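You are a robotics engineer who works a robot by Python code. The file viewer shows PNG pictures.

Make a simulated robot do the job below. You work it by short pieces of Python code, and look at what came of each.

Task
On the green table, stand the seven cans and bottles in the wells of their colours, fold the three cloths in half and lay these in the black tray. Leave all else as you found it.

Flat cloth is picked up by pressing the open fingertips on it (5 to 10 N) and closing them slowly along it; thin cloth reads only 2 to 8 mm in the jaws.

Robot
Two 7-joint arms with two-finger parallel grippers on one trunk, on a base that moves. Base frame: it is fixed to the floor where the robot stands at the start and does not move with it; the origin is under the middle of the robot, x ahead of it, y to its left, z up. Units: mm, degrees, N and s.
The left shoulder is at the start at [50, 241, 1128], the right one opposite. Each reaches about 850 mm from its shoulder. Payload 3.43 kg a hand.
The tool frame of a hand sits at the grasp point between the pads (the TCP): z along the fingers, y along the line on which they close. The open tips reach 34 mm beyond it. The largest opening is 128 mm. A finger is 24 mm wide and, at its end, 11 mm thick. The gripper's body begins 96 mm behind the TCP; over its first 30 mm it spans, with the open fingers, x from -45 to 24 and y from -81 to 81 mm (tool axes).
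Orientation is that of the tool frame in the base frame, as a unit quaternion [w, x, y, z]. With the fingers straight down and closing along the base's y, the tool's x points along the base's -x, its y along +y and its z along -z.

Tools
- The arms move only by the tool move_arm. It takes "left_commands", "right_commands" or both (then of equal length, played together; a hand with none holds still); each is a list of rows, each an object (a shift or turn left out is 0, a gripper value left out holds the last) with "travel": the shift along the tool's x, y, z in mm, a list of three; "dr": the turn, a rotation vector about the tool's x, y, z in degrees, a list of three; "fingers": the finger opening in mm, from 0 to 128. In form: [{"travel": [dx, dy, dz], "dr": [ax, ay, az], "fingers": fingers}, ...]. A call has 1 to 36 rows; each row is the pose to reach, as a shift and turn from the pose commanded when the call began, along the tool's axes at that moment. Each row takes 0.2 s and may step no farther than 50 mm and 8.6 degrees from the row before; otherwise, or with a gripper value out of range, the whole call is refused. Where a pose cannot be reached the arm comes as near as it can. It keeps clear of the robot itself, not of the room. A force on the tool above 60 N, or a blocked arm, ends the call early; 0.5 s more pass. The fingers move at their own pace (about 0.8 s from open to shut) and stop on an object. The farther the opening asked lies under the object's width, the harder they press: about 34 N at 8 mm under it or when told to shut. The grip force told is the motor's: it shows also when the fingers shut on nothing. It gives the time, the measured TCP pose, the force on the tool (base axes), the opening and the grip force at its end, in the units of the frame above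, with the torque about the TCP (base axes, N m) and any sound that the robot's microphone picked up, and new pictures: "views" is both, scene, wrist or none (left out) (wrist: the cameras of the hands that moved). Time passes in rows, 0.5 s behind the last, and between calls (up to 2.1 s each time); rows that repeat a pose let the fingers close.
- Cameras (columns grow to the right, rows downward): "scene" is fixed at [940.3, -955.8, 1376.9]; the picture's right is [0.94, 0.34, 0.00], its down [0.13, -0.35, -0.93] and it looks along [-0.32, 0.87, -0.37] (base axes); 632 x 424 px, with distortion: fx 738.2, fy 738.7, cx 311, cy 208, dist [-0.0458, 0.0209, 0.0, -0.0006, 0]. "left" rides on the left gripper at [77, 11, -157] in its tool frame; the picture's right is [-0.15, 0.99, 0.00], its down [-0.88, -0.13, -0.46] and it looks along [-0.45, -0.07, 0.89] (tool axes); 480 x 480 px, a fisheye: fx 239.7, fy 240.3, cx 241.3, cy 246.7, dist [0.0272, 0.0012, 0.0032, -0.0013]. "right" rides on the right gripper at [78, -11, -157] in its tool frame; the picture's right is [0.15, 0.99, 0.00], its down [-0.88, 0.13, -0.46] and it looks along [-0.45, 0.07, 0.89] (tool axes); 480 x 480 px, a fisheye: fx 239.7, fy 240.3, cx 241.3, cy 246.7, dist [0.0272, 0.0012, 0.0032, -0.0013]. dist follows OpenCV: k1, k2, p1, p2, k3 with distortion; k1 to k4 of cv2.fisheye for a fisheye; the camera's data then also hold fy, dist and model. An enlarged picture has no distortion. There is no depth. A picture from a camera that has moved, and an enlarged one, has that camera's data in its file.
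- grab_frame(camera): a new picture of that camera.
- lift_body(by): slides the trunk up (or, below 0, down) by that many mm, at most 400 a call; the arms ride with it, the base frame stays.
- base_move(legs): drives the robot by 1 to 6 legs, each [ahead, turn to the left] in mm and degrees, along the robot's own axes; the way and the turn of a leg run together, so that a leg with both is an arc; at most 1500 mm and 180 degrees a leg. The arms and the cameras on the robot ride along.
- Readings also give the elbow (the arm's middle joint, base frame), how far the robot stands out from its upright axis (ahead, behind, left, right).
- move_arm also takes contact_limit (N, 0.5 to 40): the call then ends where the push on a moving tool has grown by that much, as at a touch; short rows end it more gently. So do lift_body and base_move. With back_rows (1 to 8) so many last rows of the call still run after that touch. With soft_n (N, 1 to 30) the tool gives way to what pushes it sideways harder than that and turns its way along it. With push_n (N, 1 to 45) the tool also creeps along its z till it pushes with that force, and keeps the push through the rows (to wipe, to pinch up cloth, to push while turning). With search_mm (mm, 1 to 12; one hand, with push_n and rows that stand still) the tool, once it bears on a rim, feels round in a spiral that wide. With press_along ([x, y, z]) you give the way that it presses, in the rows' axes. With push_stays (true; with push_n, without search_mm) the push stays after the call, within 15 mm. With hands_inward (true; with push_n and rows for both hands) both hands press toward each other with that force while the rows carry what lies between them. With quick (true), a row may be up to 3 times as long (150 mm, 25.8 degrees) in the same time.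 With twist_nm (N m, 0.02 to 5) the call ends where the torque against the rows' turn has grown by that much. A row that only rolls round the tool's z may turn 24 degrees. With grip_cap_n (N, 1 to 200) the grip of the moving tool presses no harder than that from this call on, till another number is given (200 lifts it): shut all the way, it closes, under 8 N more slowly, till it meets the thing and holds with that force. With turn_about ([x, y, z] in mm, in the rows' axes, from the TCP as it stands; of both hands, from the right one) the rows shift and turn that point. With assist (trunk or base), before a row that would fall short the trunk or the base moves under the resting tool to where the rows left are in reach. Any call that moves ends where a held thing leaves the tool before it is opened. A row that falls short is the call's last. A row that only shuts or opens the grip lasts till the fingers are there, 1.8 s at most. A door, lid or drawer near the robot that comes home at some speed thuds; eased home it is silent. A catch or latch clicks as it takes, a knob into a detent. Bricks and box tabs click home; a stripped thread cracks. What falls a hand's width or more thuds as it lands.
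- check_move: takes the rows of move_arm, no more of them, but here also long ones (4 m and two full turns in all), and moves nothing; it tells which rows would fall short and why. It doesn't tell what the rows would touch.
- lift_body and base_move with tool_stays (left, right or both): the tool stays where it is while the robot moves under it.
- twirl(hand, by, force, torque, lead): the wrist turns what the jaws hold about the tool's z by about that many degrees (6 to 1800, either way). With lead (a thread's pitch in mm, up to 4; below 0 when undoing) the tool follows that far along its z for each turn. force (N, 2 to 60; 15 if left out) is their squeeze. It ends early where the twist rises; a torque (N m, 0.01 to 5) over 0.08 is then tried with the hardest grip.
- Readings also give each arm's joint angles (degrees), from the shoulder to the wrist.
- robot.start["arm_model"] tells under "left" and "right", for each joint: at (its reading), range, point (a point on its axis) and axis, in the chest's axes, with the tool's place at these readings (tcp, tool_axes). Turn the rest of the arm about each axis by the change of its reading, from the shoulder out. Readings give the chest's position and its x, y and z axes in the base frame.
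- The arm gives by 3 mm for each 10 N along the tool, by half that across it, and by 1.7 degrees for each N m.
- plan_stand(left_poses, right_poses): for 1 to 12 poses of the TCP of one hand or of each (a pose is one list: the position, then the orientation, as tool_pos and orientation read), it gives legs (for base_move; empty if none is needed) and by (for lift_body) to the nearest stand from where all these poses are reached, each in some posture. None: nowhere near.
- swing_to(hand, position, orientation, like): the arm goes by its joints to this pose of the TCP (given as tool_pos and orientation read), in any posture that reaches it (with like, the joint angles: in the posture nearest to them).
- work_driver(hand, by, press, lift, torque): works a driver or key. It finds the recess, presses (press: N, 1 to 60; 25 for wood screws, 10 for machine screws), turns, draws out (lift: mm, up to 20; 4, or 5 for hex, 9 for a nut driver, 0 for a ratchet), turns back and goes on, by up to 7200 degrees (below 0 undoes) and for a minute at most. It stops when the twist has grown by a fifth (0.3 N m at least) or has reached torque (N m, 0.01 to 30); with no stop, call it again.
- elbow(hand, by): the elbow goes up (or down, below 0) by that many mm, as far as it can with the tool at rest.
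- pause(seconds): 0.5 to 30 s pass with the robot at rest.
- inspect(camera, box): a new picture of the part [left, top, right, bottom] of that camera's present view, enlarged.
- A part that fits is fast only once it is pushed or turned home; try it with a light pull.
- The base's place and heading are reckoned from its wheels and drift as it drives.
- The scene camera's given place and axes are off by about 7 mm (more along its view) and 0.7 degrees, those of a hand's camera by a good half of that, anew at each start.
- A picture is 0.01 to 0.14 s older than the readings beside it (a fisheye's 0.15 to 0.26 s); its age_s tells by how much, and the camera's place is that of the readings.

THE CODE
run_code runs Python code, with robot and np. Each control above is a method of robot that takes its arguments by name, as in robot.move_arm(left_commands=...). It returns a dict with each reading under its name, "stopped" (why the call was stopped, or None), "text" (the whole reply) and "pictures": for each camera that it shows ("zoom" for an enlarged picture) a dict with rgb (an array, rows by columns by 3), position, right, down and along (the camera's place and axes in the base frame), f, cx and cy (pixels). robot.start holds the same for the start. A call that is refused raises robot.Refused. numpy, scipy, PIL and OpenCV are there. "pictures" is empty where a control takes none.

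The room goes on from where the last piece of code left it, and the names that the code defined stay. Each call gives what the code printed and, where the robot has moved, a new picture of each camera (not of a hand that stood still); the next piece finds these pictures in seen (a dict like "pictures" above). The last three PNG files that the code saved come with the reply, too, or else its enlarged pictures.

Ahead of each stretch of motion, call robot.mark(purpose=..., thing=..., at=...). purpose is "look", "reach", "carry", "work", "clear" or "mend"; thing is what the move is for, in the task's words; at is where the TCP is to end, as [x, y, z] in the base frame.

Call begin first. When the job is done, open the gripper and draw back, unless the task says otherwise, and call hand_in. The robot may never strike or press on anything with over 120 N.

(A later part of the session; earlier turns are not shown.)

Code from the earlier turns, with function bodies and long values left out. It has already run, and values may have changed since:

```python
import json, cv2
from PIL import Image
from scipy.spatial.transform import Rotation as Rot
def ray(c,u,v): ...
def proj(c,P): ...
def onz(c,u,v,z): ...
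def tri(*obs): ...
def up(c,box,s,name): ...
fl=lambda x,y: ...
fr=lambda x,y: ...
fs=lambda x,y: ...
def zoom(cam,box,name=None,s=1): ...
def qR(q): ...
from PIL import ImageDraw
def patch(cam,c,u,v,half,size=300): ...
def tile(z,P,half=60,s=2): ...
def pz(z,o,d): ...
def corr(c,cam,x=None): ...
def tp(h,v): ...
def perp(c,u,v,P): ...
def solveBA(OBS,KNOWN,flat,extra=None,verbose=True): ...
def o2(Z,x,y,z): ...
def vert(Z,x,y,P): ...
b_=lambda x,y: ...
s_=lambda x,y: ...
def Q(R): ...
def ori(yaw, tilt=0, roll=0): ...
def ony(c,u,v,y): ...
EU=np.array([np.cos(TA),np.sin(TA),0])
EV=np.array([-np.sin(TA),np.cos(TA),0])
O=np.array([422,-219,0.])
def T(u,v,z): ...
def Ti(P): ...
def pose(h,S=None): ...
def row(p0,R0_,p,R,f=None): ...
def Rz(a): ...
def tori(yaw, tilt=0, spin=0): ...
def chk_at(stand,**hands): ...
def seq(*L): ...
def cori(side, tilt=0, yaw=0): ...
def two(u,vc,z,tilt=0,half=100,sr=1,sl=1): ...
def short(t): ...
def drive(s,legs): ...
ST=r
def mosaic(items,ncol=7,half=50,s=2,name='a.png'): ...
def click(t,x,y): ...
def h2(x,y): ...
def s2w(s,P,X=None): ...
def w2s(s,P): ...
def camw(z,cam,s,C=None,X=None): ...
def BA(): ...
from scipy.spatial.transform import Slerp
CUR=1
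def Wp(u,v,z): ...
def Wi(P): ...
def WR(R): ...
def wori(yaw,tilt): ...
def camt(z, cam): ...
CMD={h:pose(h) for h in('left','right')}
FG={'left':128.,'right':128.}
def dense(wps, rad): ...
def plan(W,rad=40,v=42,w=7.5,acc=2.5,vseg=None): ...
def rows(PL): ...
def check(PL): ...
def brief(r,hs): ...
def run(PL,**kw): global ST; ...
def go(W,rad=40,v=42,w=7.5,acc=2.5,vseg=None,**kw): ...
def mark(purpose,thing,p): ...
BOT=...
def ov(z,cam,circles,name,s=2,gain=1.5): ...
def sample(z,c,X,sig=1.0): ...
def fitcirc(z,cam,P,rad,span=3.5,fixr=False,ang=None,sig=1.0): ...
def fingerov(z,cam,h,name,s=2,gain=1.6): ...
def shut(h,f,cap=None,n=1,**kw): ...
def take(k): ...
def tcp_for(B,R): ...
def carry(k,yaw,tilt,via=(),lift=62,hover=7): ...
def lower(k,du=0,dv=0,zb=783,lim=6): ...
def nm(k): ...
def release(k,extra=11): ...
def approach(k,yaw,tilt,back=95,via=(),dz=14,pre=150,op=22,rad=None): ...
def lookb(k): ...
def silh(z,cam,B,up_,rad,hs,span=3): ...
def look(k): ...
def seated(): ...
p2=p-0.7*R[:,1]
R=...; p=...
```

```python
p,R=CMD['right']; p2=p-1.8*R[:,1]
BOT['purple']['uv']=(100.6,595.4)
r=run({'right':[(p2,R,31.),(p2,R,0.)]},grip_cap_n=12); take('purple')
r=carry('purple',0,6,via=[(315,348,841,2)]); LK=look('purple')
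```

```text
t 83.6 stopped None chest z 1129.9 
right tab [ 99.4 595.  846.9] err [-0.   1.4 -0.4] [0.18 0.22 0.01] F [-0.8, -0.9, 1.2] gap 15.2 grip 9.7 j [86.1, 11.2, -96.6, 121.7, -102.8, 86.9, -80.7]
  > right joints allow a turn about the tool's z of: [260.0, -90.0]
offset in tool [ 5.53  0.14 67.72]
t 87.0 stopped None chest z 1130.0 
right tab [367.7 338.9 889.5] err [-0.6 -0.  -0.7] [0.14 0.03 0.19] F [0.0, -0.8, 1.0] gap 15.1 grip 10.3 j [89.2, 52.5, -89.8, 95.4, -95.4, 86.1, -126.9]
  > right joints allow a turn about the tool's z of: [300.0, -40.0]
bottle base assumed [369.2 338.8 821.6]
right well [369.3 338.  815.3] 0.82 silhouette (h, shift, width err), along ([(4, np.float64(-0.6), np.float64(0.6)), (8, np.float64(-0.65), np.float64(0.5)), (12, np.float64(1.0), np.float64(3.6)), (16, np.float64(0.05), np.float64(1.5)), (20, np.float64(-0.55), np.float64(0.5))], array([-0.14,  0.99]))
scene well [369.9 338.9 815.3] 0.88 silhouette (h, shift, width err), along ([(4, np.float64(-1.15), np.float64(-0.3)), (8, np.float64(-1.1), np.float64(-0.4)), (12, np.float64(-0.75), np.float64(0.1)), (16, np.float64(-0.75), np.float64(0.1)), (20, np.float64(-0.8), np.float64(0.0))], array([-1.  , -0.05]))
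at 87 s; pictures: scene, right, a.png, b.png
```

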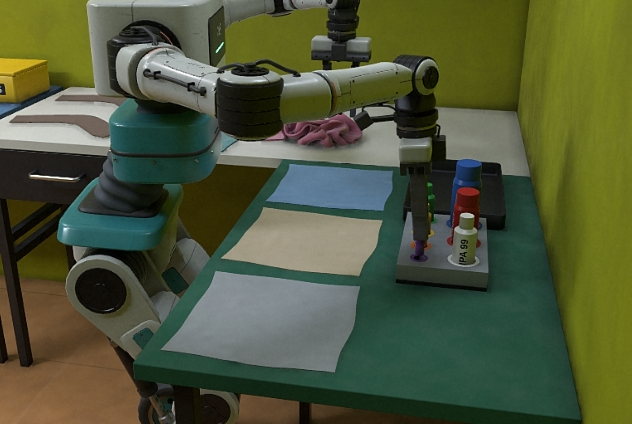

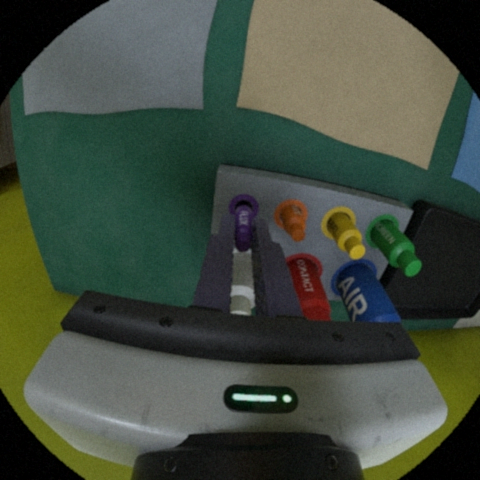

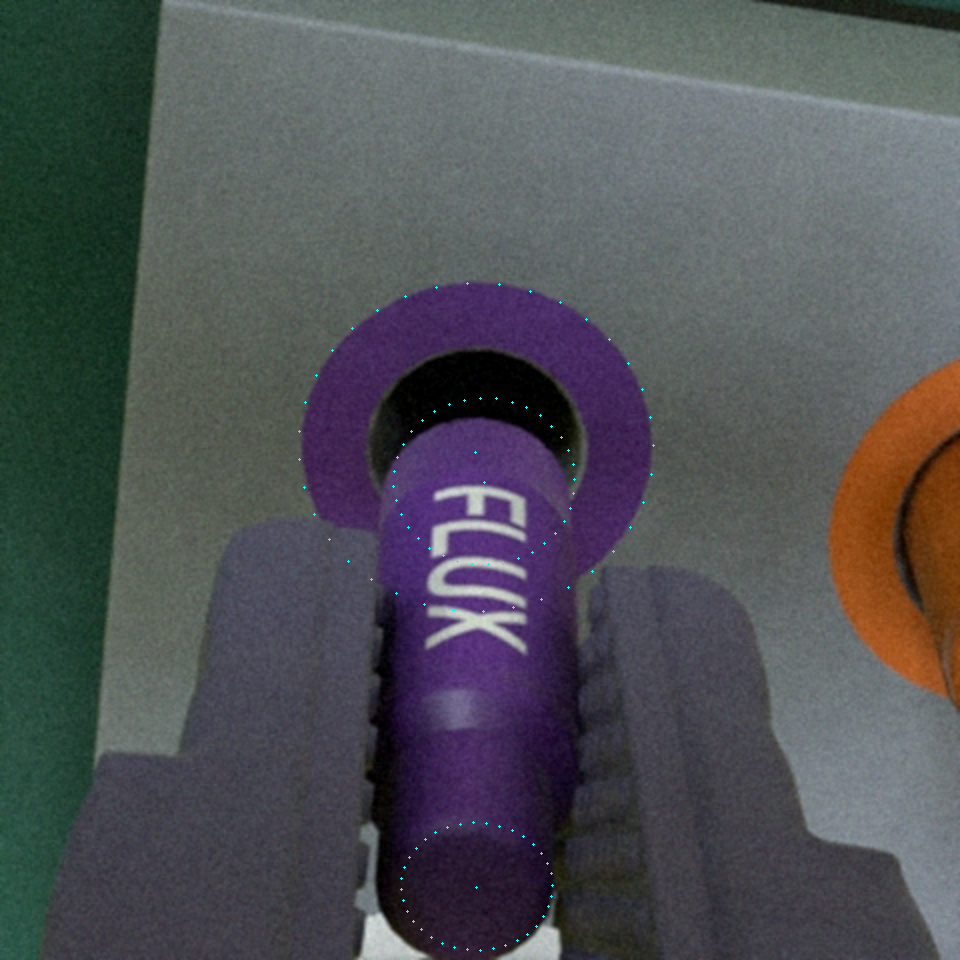

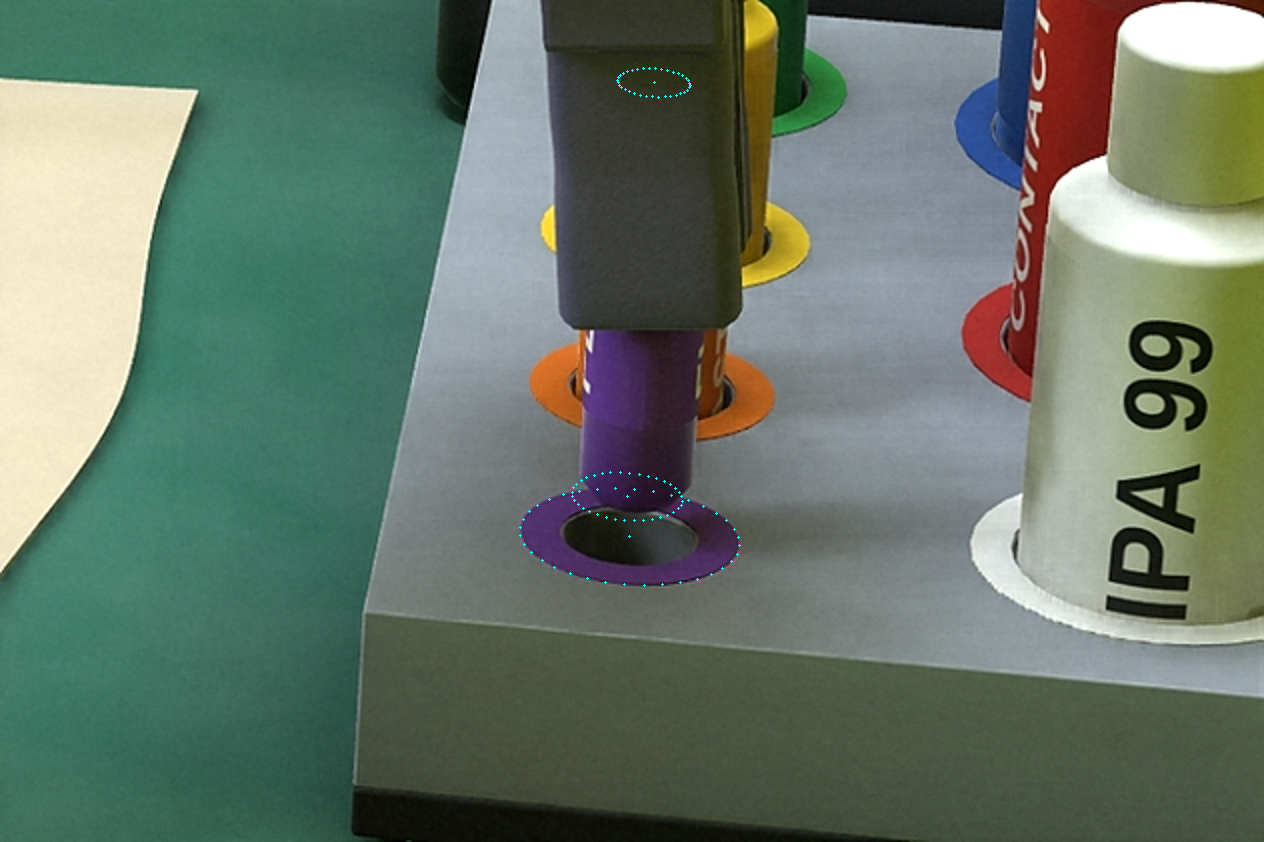

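```python
r=lower('purple',du=-0.4,dv=-0.2,zb=782)
if seated(): release('purple',10)
def ortho(z,cam,u0,u1,v0,v1,zp,s=2,world=False):
    c=camw(z,cam,CUR if not world else world-1)
    U,V=np.meshgrid(np.arange(u1,u0,-1/s),np.arange(v1,v0,-1/s),indexing='ij')
    X=O+U[...,None]*EU+V[...,None]*EV+np.array([0,0,zp])
    q=proj(c,X.reshape(-1,3)).reshape(*U.shape,2).astype('float32')
    im=Image.fromarray(cv2.remap(z['rgb'],q[...,0],q[...,1],cv2.INTER_CUBIC)); d=ImageDraw.Draw(im)
    for u in range(int(np.ceil(u0/50))*50,int(u1),50):
        for v in range(int(np.ceil(v0/50))*50,int(v1),50):
            x,y=(v1-v)*s,(u1-u)*s; d.line([x-3,y,x+3,y],fill='white'); d.line([x,y-3,x,y+3],fill='white')
        d.text((2,(u1-u)*s-5),str(u),fill='yellow')
    for v in range(int(np.ceil(v0/50))*50,int(v1),50): d.text(((v1-v)*s-8,2),str(v),fill='yellow')
    return im
Zc_=zoom('scene',[130,150,430,390]); ortho(Zc_,'scene',-10,320,0,910,780.8,1.5).save('a.png')
Pl=robot.grab_frame(camera='left')['pictures']['left']; ortho(Pl,'left',-10,560,540,920,780.8,2).save('b.png');ortho(Pl,'left',280,560,540,920,812,3).point(lambda v:min(255,v*2.5)).save('c.png')
```

```text
t 89.5 stopped stopped in row 6 (right hand): the force on the tool changed by as much as was asked; the commanded pose now lies on the row's line, as far along as the tool got chest z 1129.9 
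right tab [367.4 339.  854.8] err [0. 0. 0.] [0. 0. 0.] F [0.6, -1.2, 1.6] gap 15.1 grip 9.9 j [85.6, 52.3, -91.1, 95.0, -98.1, 82.2, -126.6]
  > right joints allow a turn about the tool's z of: [300.0, -40.0]
  > stopped in row 6 (right hand): the force on the tool changed by as much as was asked; the commanded pose now lies on the row's line, as far along as the tool got
base now [368.9 338.7 786.9]
t 90.2 stopped None chest z 1130.0 
right tab [367.3 339.  854.7] err [-0.1  0.  -0.1] [0. 0. 0.] F [0.6, -0.9, 0.9] gap 25.1 grip 0.1 j [85.6, 52.3, -91.1, 95.0, -98.1, 82.2, -126.5]
  > right joints allow a turn about the tool's z of: [300.0, -40.0]
at 90 s; pictures: scene, right, a.png, b.png, c.png
```

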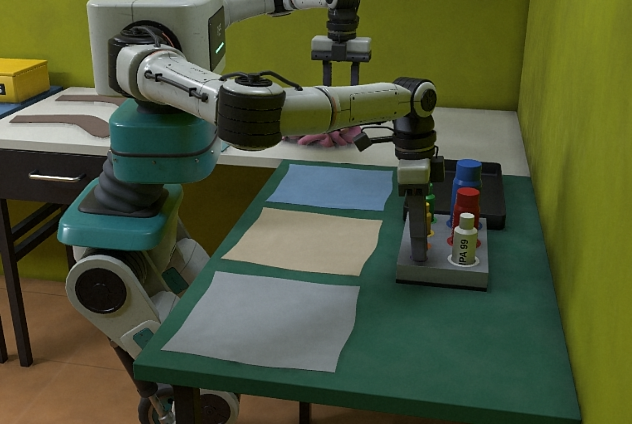

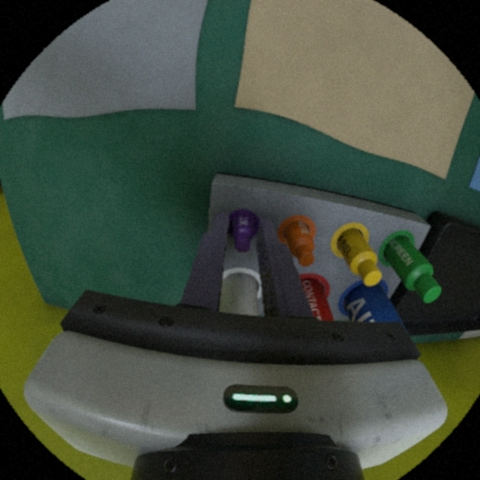

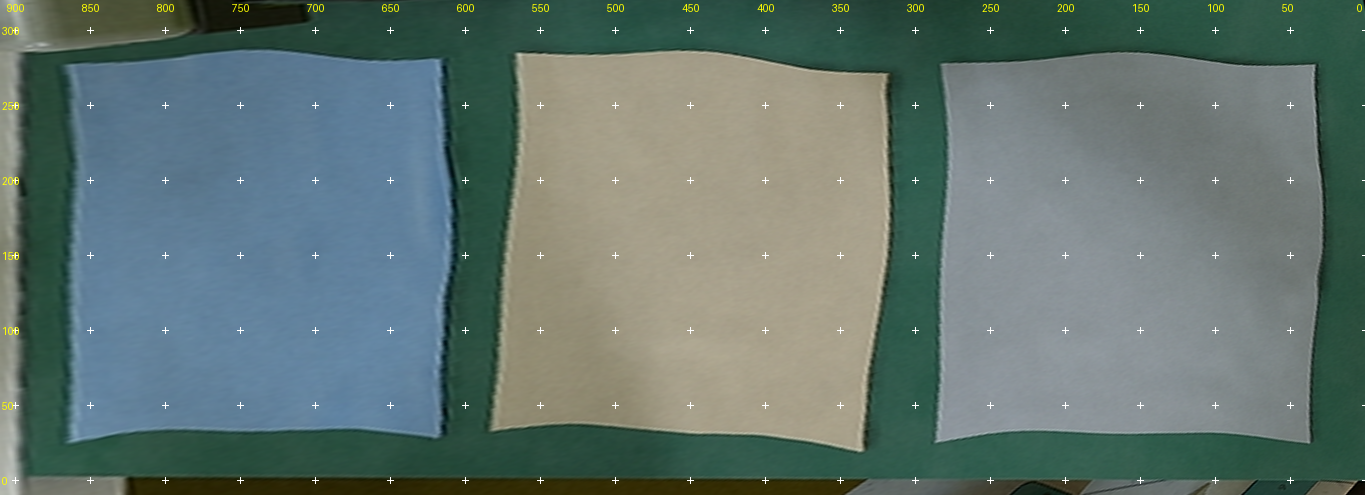

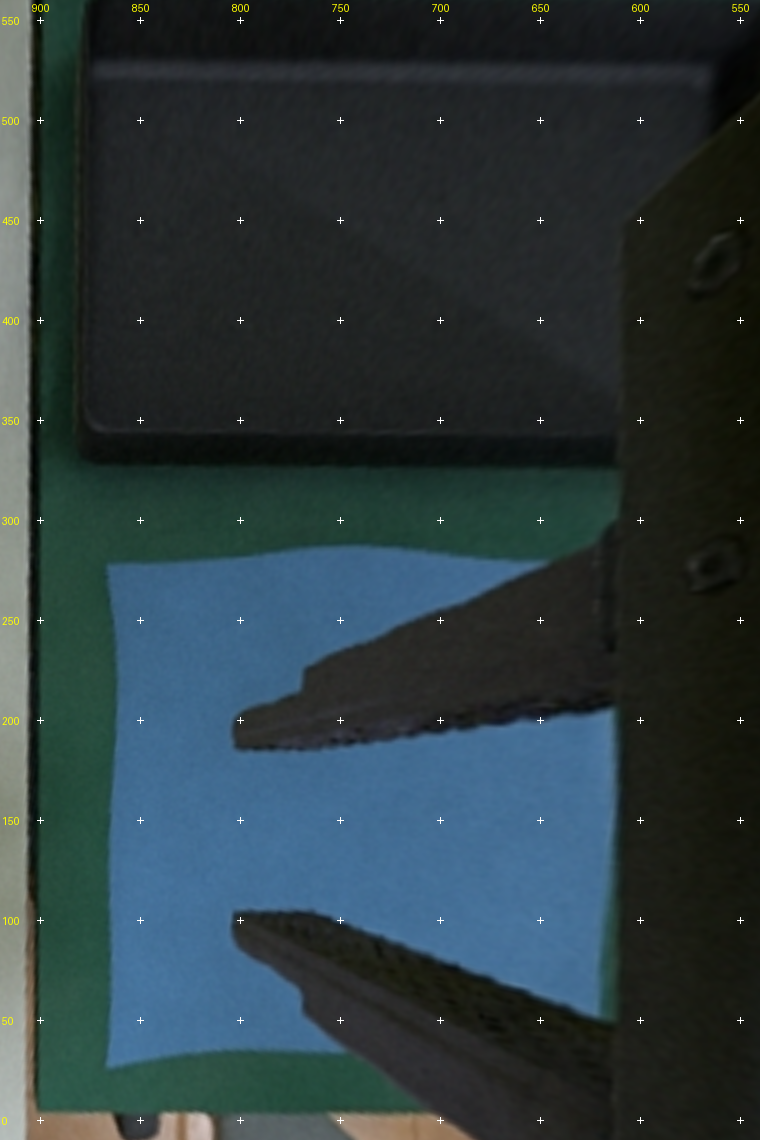

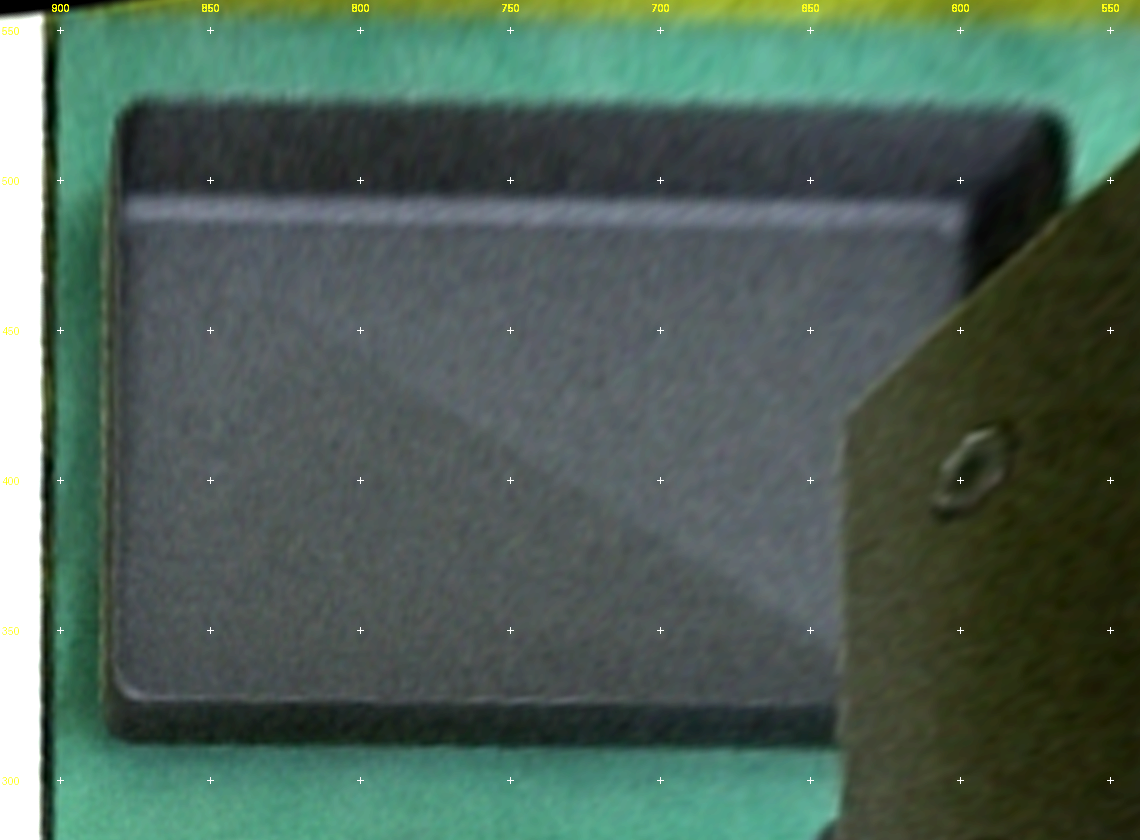

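```python
PIN={'blue':dict(left=(153.5,838),right=(156,638),yaw=0.7),'tan':dict(left=(160,545),right=(149.5,345.5),yaw=-3),'grey':dict(left=(153.5,256),right=(153.5,56),yaw=0)}
CZ=780.8
c=PIN['blue']; RC=WR(cori(1,0,c['yaw'])); p,R0_=CMD['right']; pl,Rl=CMD['left']
mark('reach','blue cloth',Wp(*c['right'],CZ+34))
r=go(dict(right=[(p-72*R0_[:,2],R0_,FG['right']),(Wp(*c['right'],885),RC,44),(Wp(*c['right'],CZ+38),RC,44)],
          left=[(pl,Rl,44),(Wp(*c['left'],885),RC,44),(Wp(*c['left'],CZ+38),RC,44)]),rad=[25,35],vseg=[36,44,28])
```

```text
t 94.6 stopped None chest z 1129.8 
right tab [155.8 638.1 818.6] err [-0.2  0.1 -0.2] [0.15 0.18 0.08] F [0.9, 0.7, 2.0] gap 44.1 grip 0.2 j [81.1, 7.1, -94.7, 100.2, -99.6, 85.6, 13.1]
left tab [154.4 837.6 819. ] err [ 0.9 -0.2  0.2] [-0.16 -0.01  0.08] F [0.3, -0.5, 0.2] gap 46.0 grip 0.0 j [81.9, 57.3, -95.1, 118.7, 80.3, -81.6, -37.1]
  > left joints allow a turn about the tool's z of: [130.0, -210.0]
  > right joints allow a turn about the tool's z of: [170.0, -180.0]
at 95 s; pictures: scene, right, left
```

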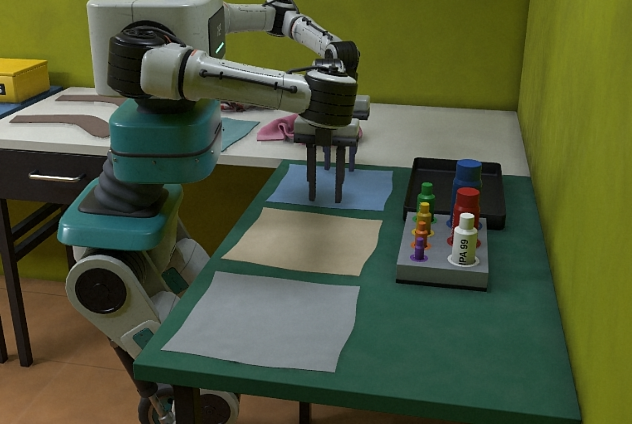

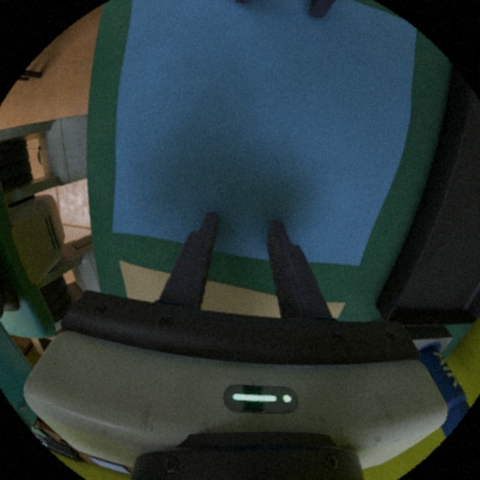

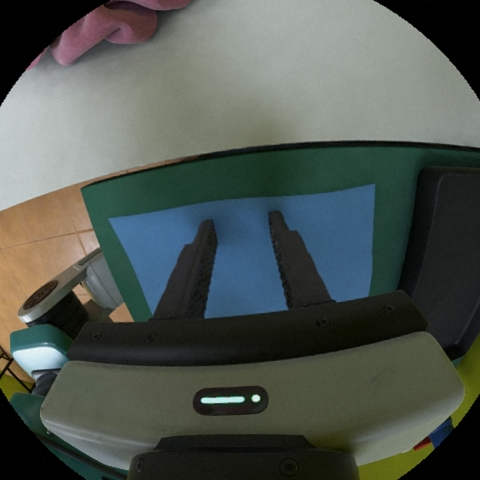

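```python
def pinch(k,f0=44,hold=5,n=8):
    mark('work',k+' cloth',Wp(*PIN[k]['right'],CZ+33))
    fs=[f0]*hold+list(np.linspace(f0,0,9)[1:])+[0]
    return run({h:[(CMD[h][0],CMD[h][1],float(f)) for f in fs] for h in('left','right')},push_n=n,grip_cap_n=200)
r=pinch('blue')
zoom('scene',[255,140,405,225],'a.png',2); zoom('right',[170,150,320,300],'b.png',2); zoom('left',[170,150,320,300],'c.png',2);
```

```text
t 96.6 stopped stopped in row 6 (left hand): the held thing left the tool; the commanded pose is now the measured one chest z 1129.5 
left tab [154.9 837.5 815.7] err [0. 0. 0.] [0. 0. 0.] F [0.2, -0.6, 1.3] gap 37.2 grip 0.3 j [81.5, 57.0, -95.2, 118.5, 79.6, -81.4, -36.9]
right tab [156.5 638.2 814.9] err [0. 0. 0.] [0. 0. 0.] F [1.0, -0.1, 2.2] gap 38.1 grip 0.1 j [80.8, 7.0, -95.1, 99.9, -100.0, 85.4, 13.0]
  > left joints allow a turn about the tool's z of: [130.0, -210.0]
  > right joints allow a turn about the tool's z of: [170.0, -180.0]
  > stopped in row 6 (left hand): the held thing left the tool; the commanded pose is now the measured one
at 97 s; pictures: scene, right, left, a.png, b.png, c.png
```

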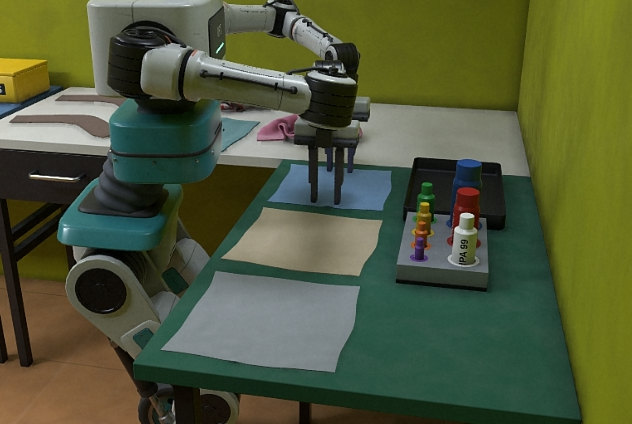

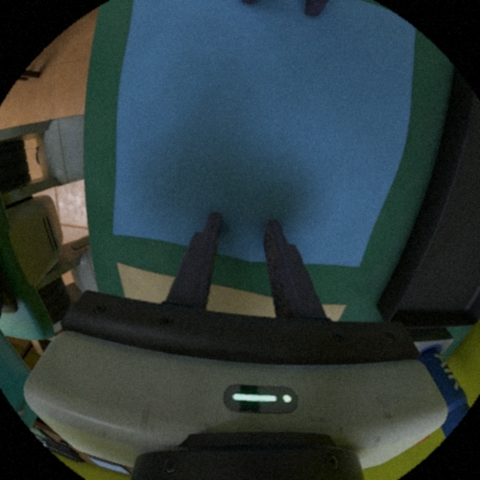

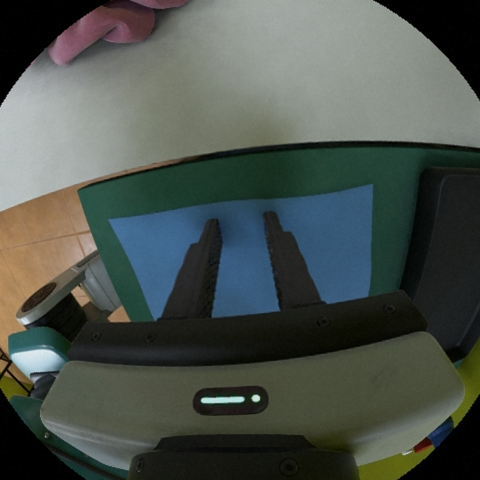

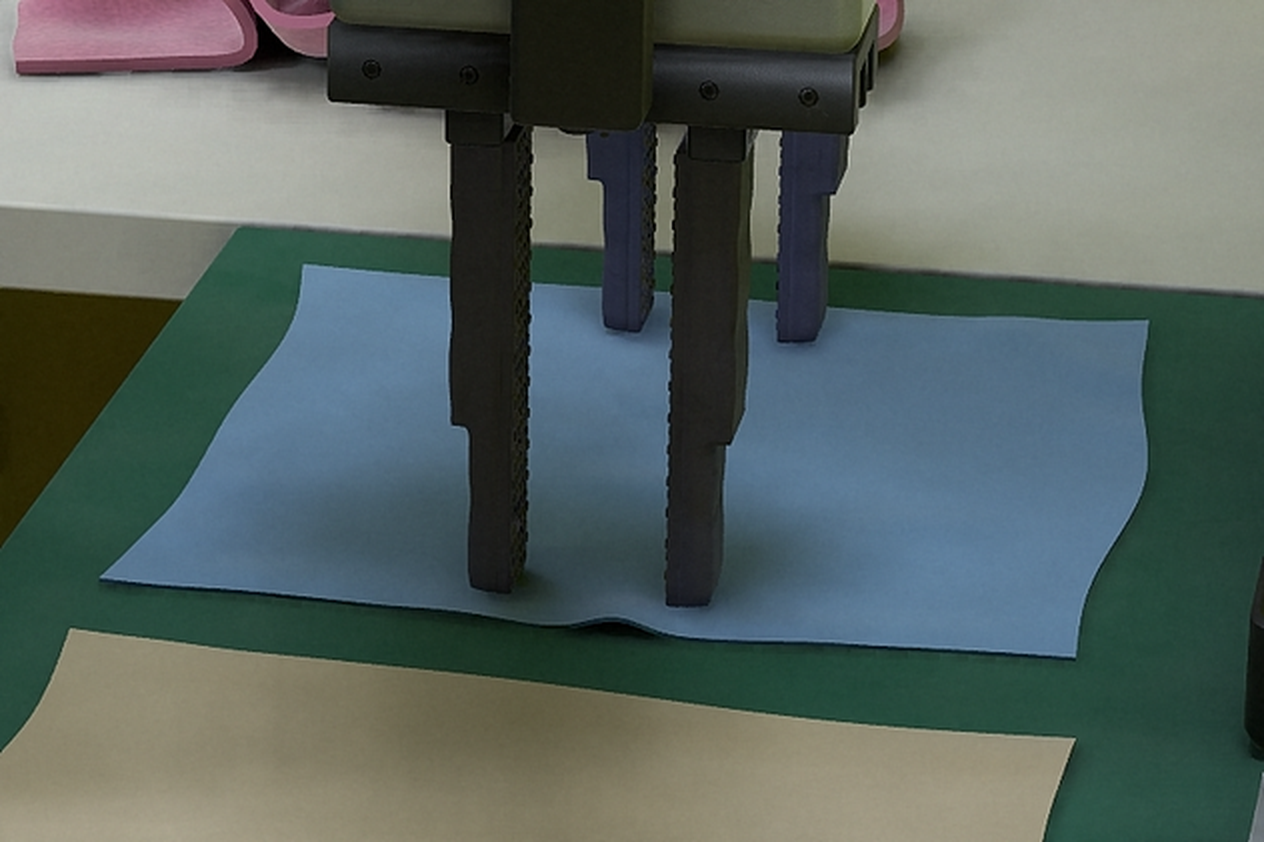

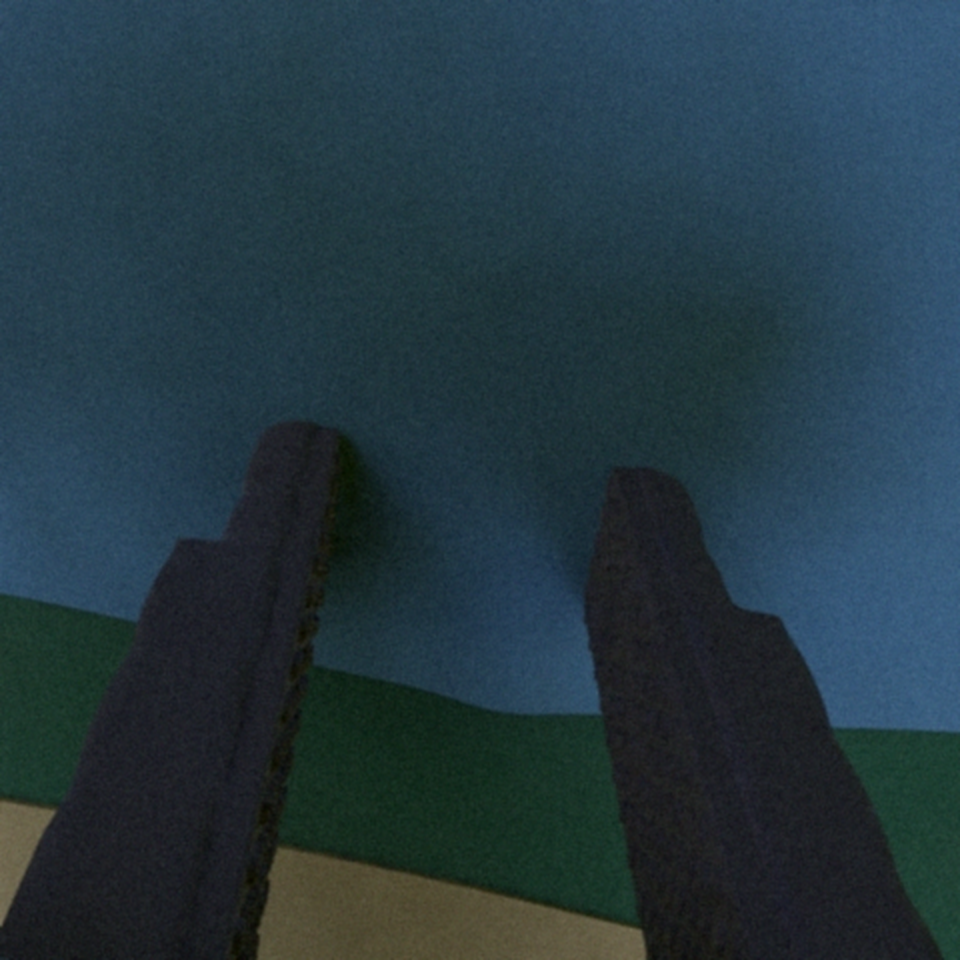

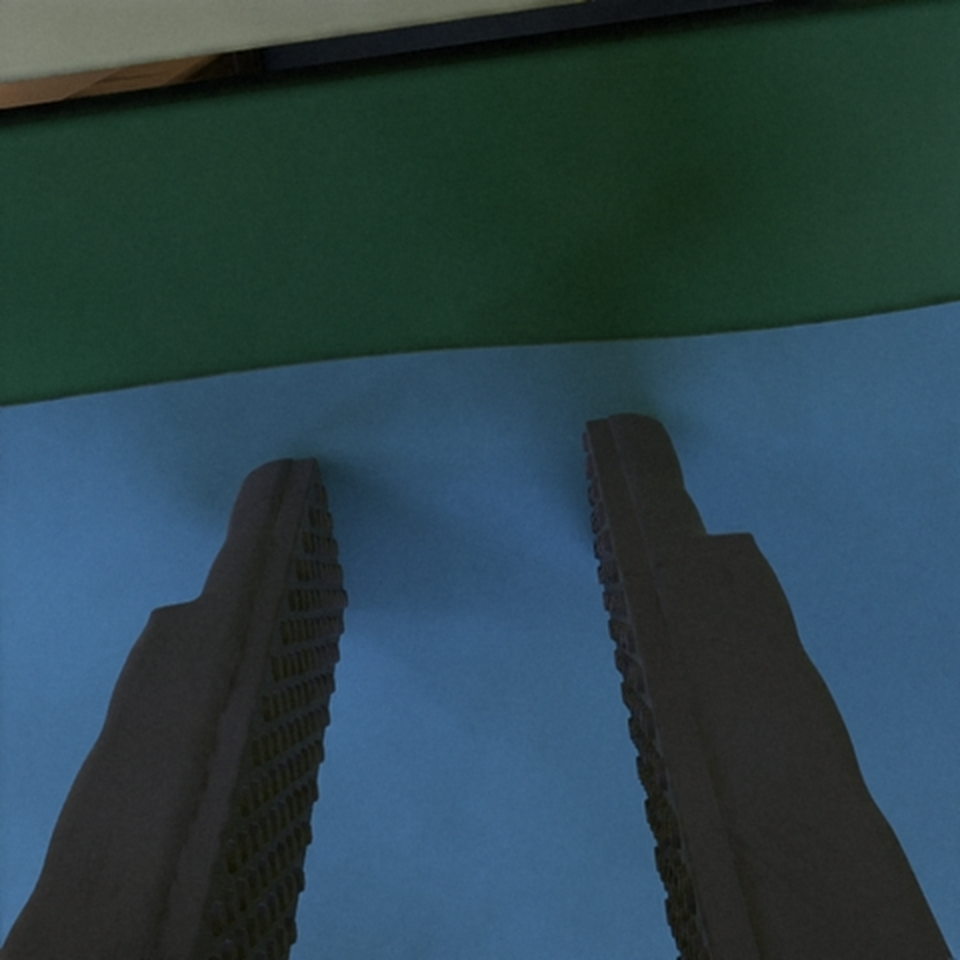

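```python
def pinch2(fs,hold=3,n=8):
    global ST
    R_=[{'travel':[0,0,0]} for _ in range(hold)]+[{'travel':[0,0,0],'fingers':float(f)} for f in fs]
    r=robot.move_arm(left_commands=R_,right_commands=R_,push_n=n,grip_cap_n=200); ST=r
    for h in('left','right'): CMD[h]=pose(h,r); FG[h]=0.
    brief(r,('left','right')); return r
r=pinch2([29,21,13,5,0,0])
zoom('scene',[255,140,405,225],'a.png',2); zoom('right',[170,150,320,300],'b.png',2); zoom('left',[170,150,320,300],'c.png',2);
```

```text
t 104.4 stopped None chest z 1129.8 
left tab [155.1 837.1 815.4] err [0. 0. 0.] [0. 0. 0.] F [1.5, -2.6, 8.1] gap 5.6 grip 4.4 j [81.2, 57.1, -95.0, 118.3, 79.6, -81.2, -37.3]
right tab [156.3 638.7 814.8] err [0. 0. 0.] [0. 0. 0.] F [-0.4, -0.8, 8.1] gap 5.2 grip 3.6 j [80.8, 6.9, -95.1, 99.7, -100.1, 85.3, 12.9]
  > left joints allow a turn about the tool's z of: [130.0, -210.0]
  > right joints allow a turn about the tool's z of: [170.0, -180.0]
at 104 s; pictures: scene, right, left, a.png, b.png, c.png
```

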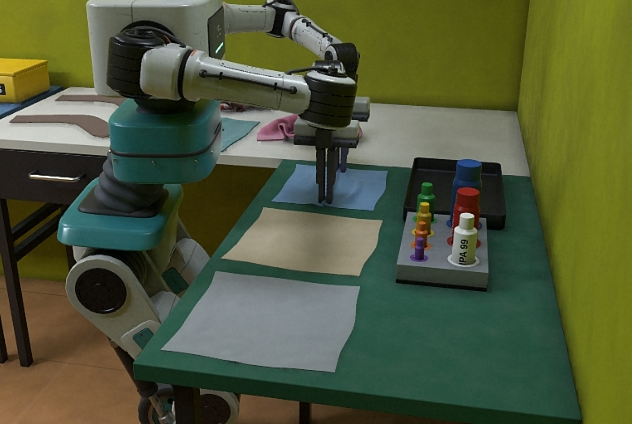

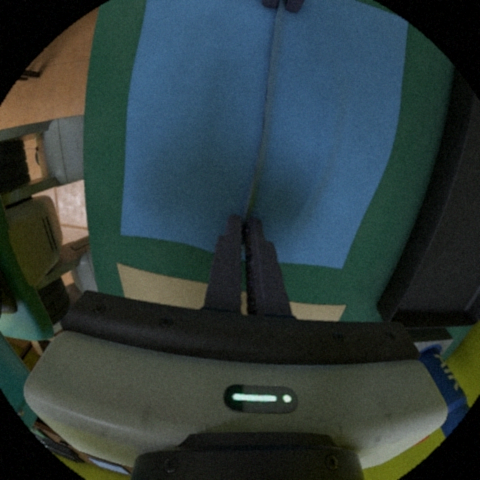

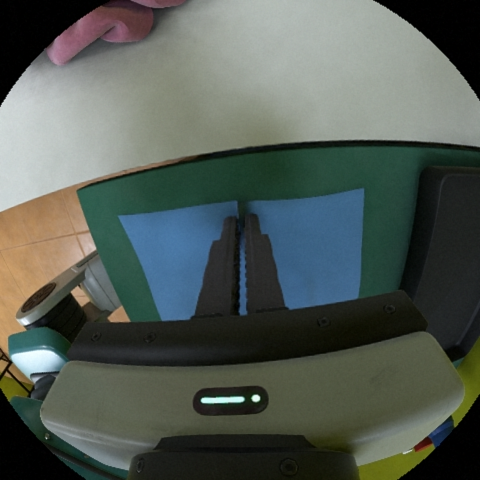

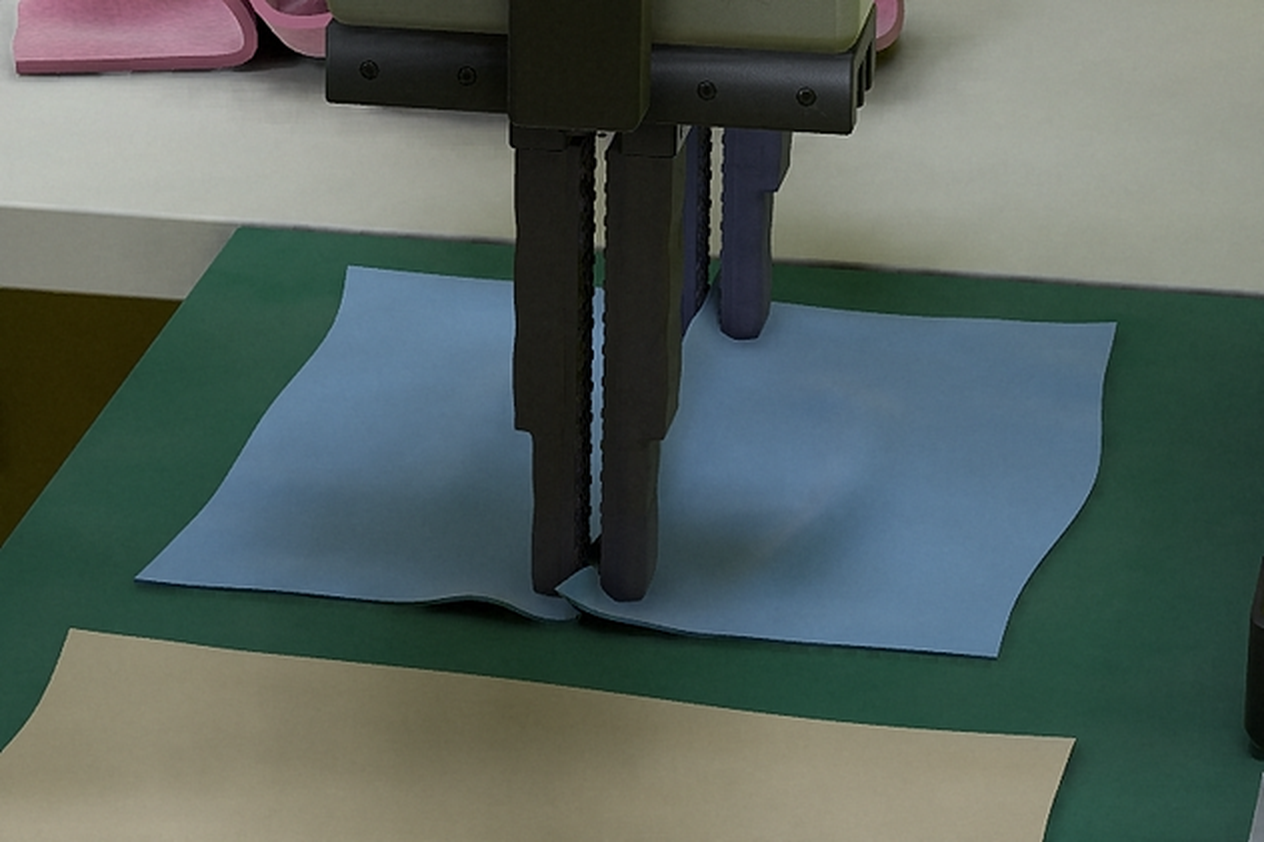

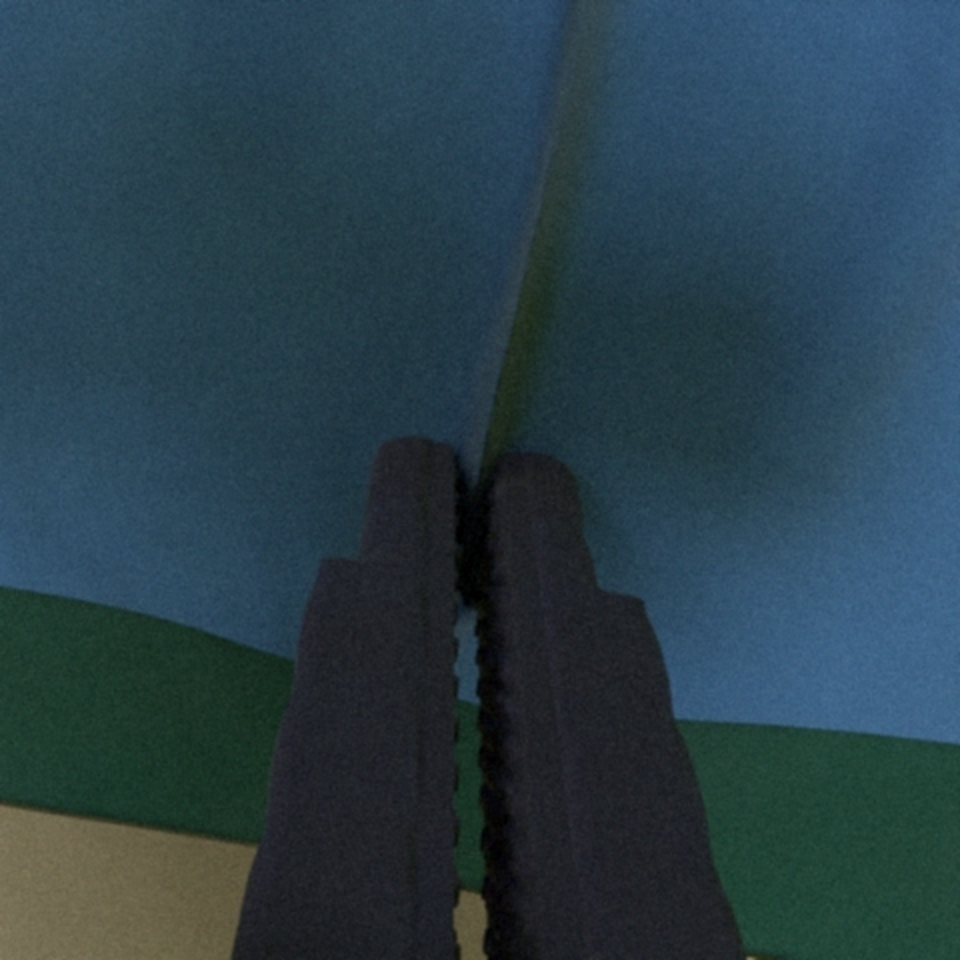

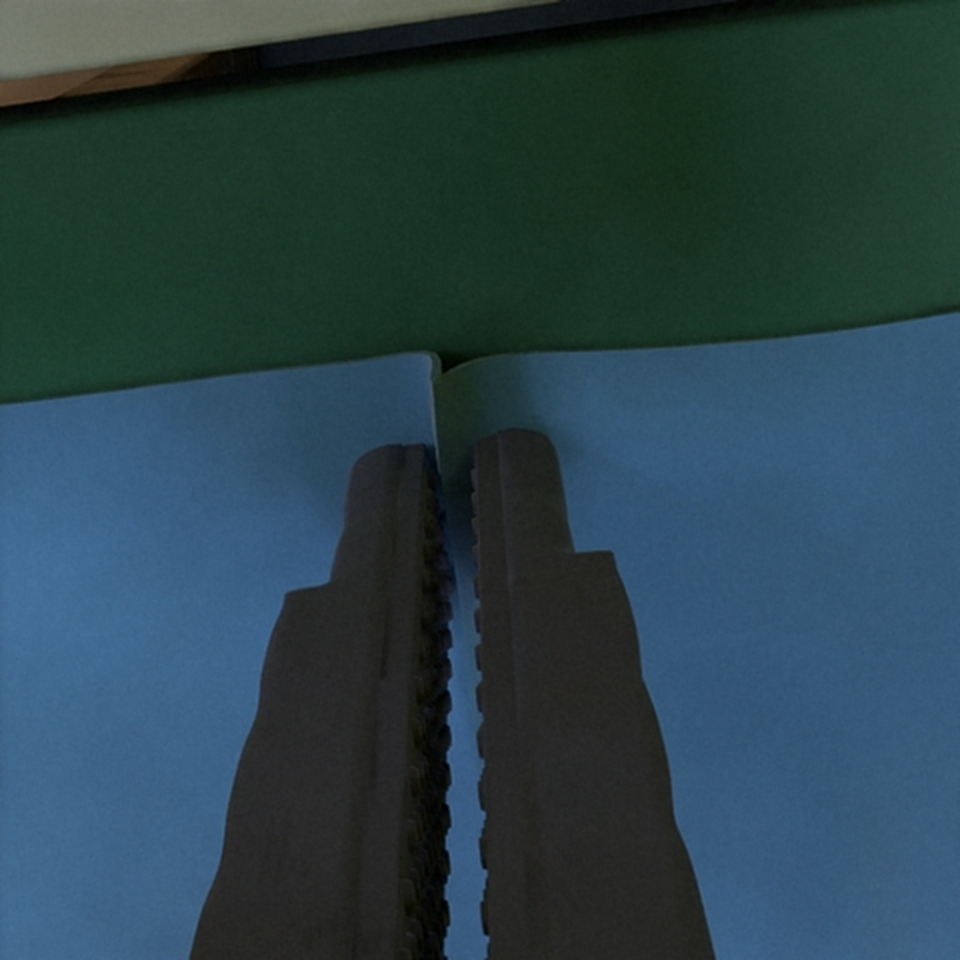

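```python
R_=[{'travel':[0,0,0],'fingers':0.}]
r=robot.move_arm(left_commands=R_,right_commands=R_); ST=r; brief(r,('left','right'))
```

```text
t 104.7 stopped None chest z 1129.8 
left tab [155.1 837.1 815.4] err [0. 0. 0.] [0. 0. 0.] F [1.5, -2.6, 8.1] gap 5.6 grip 4.2 j [81.2, 57.1, -95.0, 118.3, 79.6, -81.2, -37.3]
right tab [156.3 638.7 814.8] err [0. 0. 0.] [0. 0. 0.] F [-0.4, -0.8, 8.1] gap 5.2 grip 3.1 j [80.8, 6.9, -95.1, 99.7, -100.1, 85.3, 12.9]
  > left joints allow a turn about the tool's z of: [130.0, -210.0]
  > right joints allow a turn about the tool's z of: [170.0, -180.0]
at 105 s; pictures: scene
```

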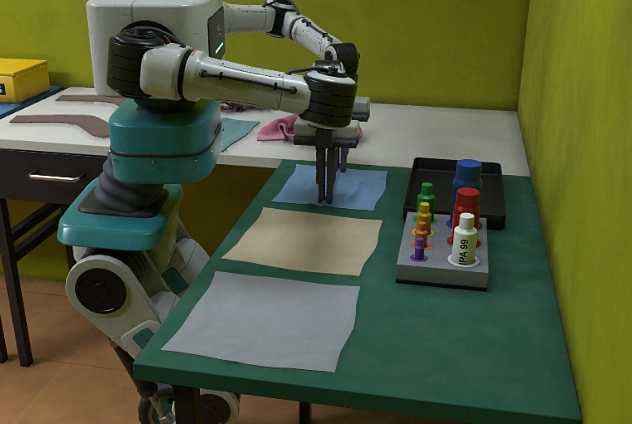

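```python
mark('work','blue cloth',CMD['right'][0]+[0,0,155])
r=go({h:[(CMD[h][0]+[0,0,20],CMD[h][1],0),(CMD[h][0]+[0,0,155],CMD[h][1],0)] for h in('left','right')},vseg=[12,20],rad=0)
zoom('scene',[235,95,430,225],'a.png',2);
```

```text
t 107.4 stopped None chest z 1129.6 
left tab [155.  837.1 967.2] err [-0.1  0.  -3.2] [ 0.17 -0.15 -0.  ] F [1.2, -1.6, -1.5] gap 2.2 grip 34.3 j [97.5, 57.1, -84.2, 118.6, 99.3, -98.4, -37.3]
right tab [156.9 638.5 967.1] err [ 0.6 -0.1 -2.7] [0.16 0.01 0.  ] F [0.9, 0.1, 0.7] gap 2.2 grip 33.4 j [94.5, 6.5, -81.0, 100.0, -83.8, 98.3, 13.6]
  > left joints allow a turn about the tool's z of: [130.0, -210.0]
  > right joints allow a turn about the tool's z of: [160.0, -180.0]
at 107 s; pictures: scene, right, left, a.png
```

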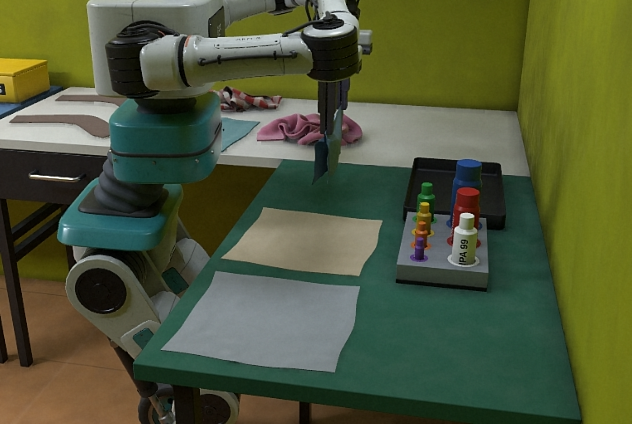

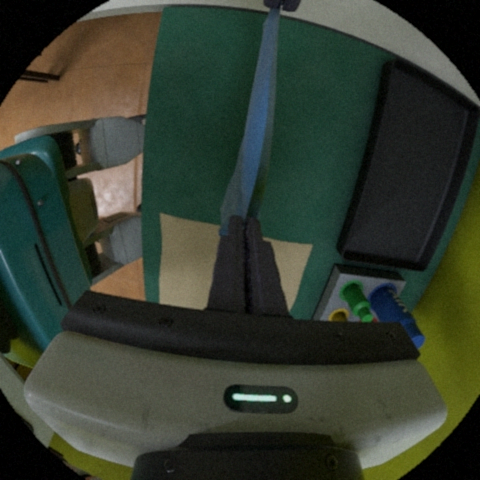

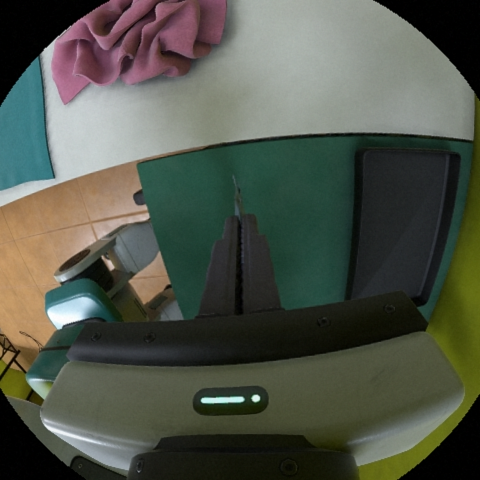

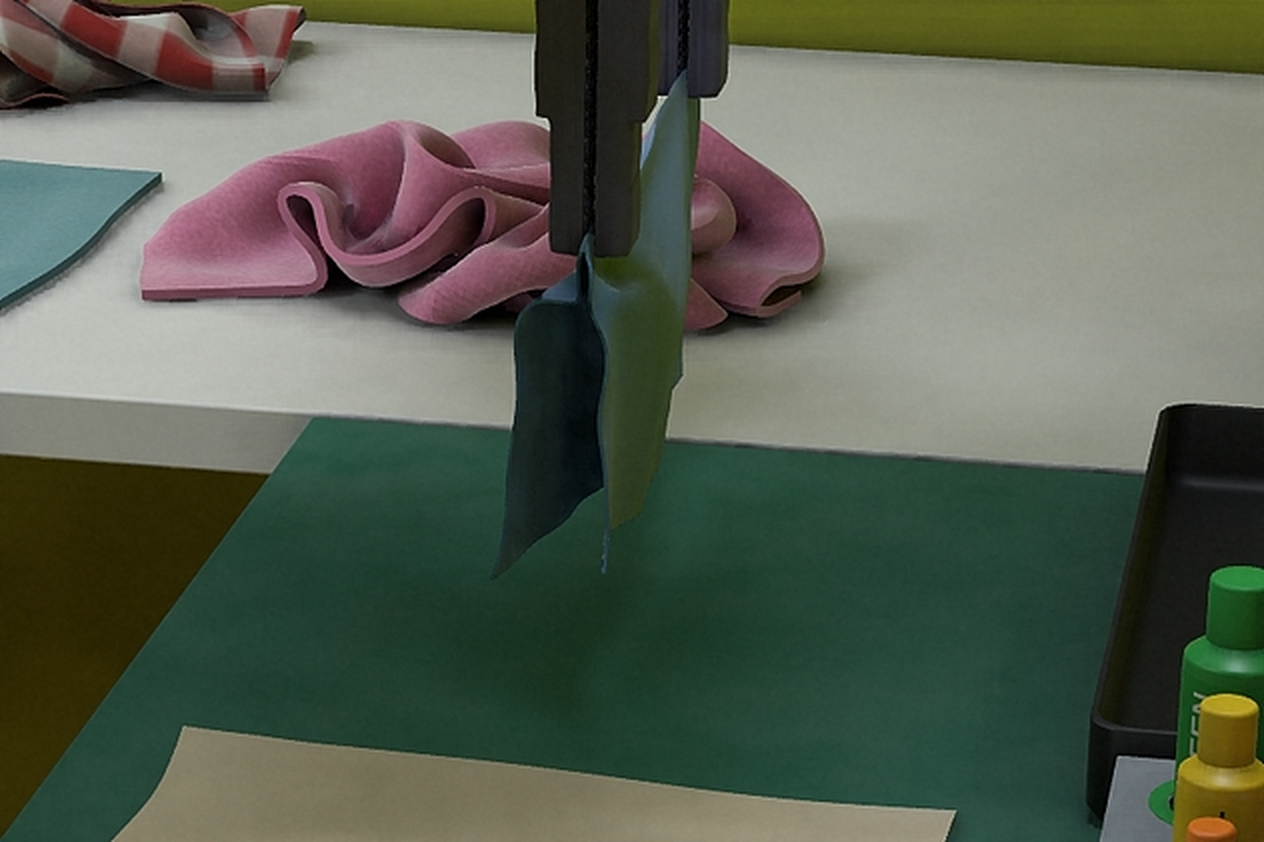

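```python
def onv(z,x,y,v,s=2):
    o,d=ray(camw(z,'scene',0),x/s-.5,y/s-.5); t=(v-(o-O)@EV)/(d@EV); return Ti(o+t*d)
Zk=zoom('scene',[235,95,430,225],'a.png',2)
for p_ in [(603,572),(493,578),(586,237),(590,256)]: print(p_,onv(Zk,*p_,617),onv(Zk,*p_,626))
print(onv(Zk,680,380,862))
zoom('right',[170,0,330,250],'b.png',2); zoom('left',[190,150,290,250],'c.png',2);
```

```text
(603, 572) [164.1 617.  831.7] [162.5 626.  828.2]
(493, 578) [128.1 617.  826.8] [126.4 626.  823.3]
(586, 237) [157.1 617.  942.7] [155.5 626.  940. ]
(590, 256) [158.4 617.  936.6] [156.8 626.  933.9]
[149.8 862.  816.2]
at 109 s; pictures: a.png, b.png, c.png
```

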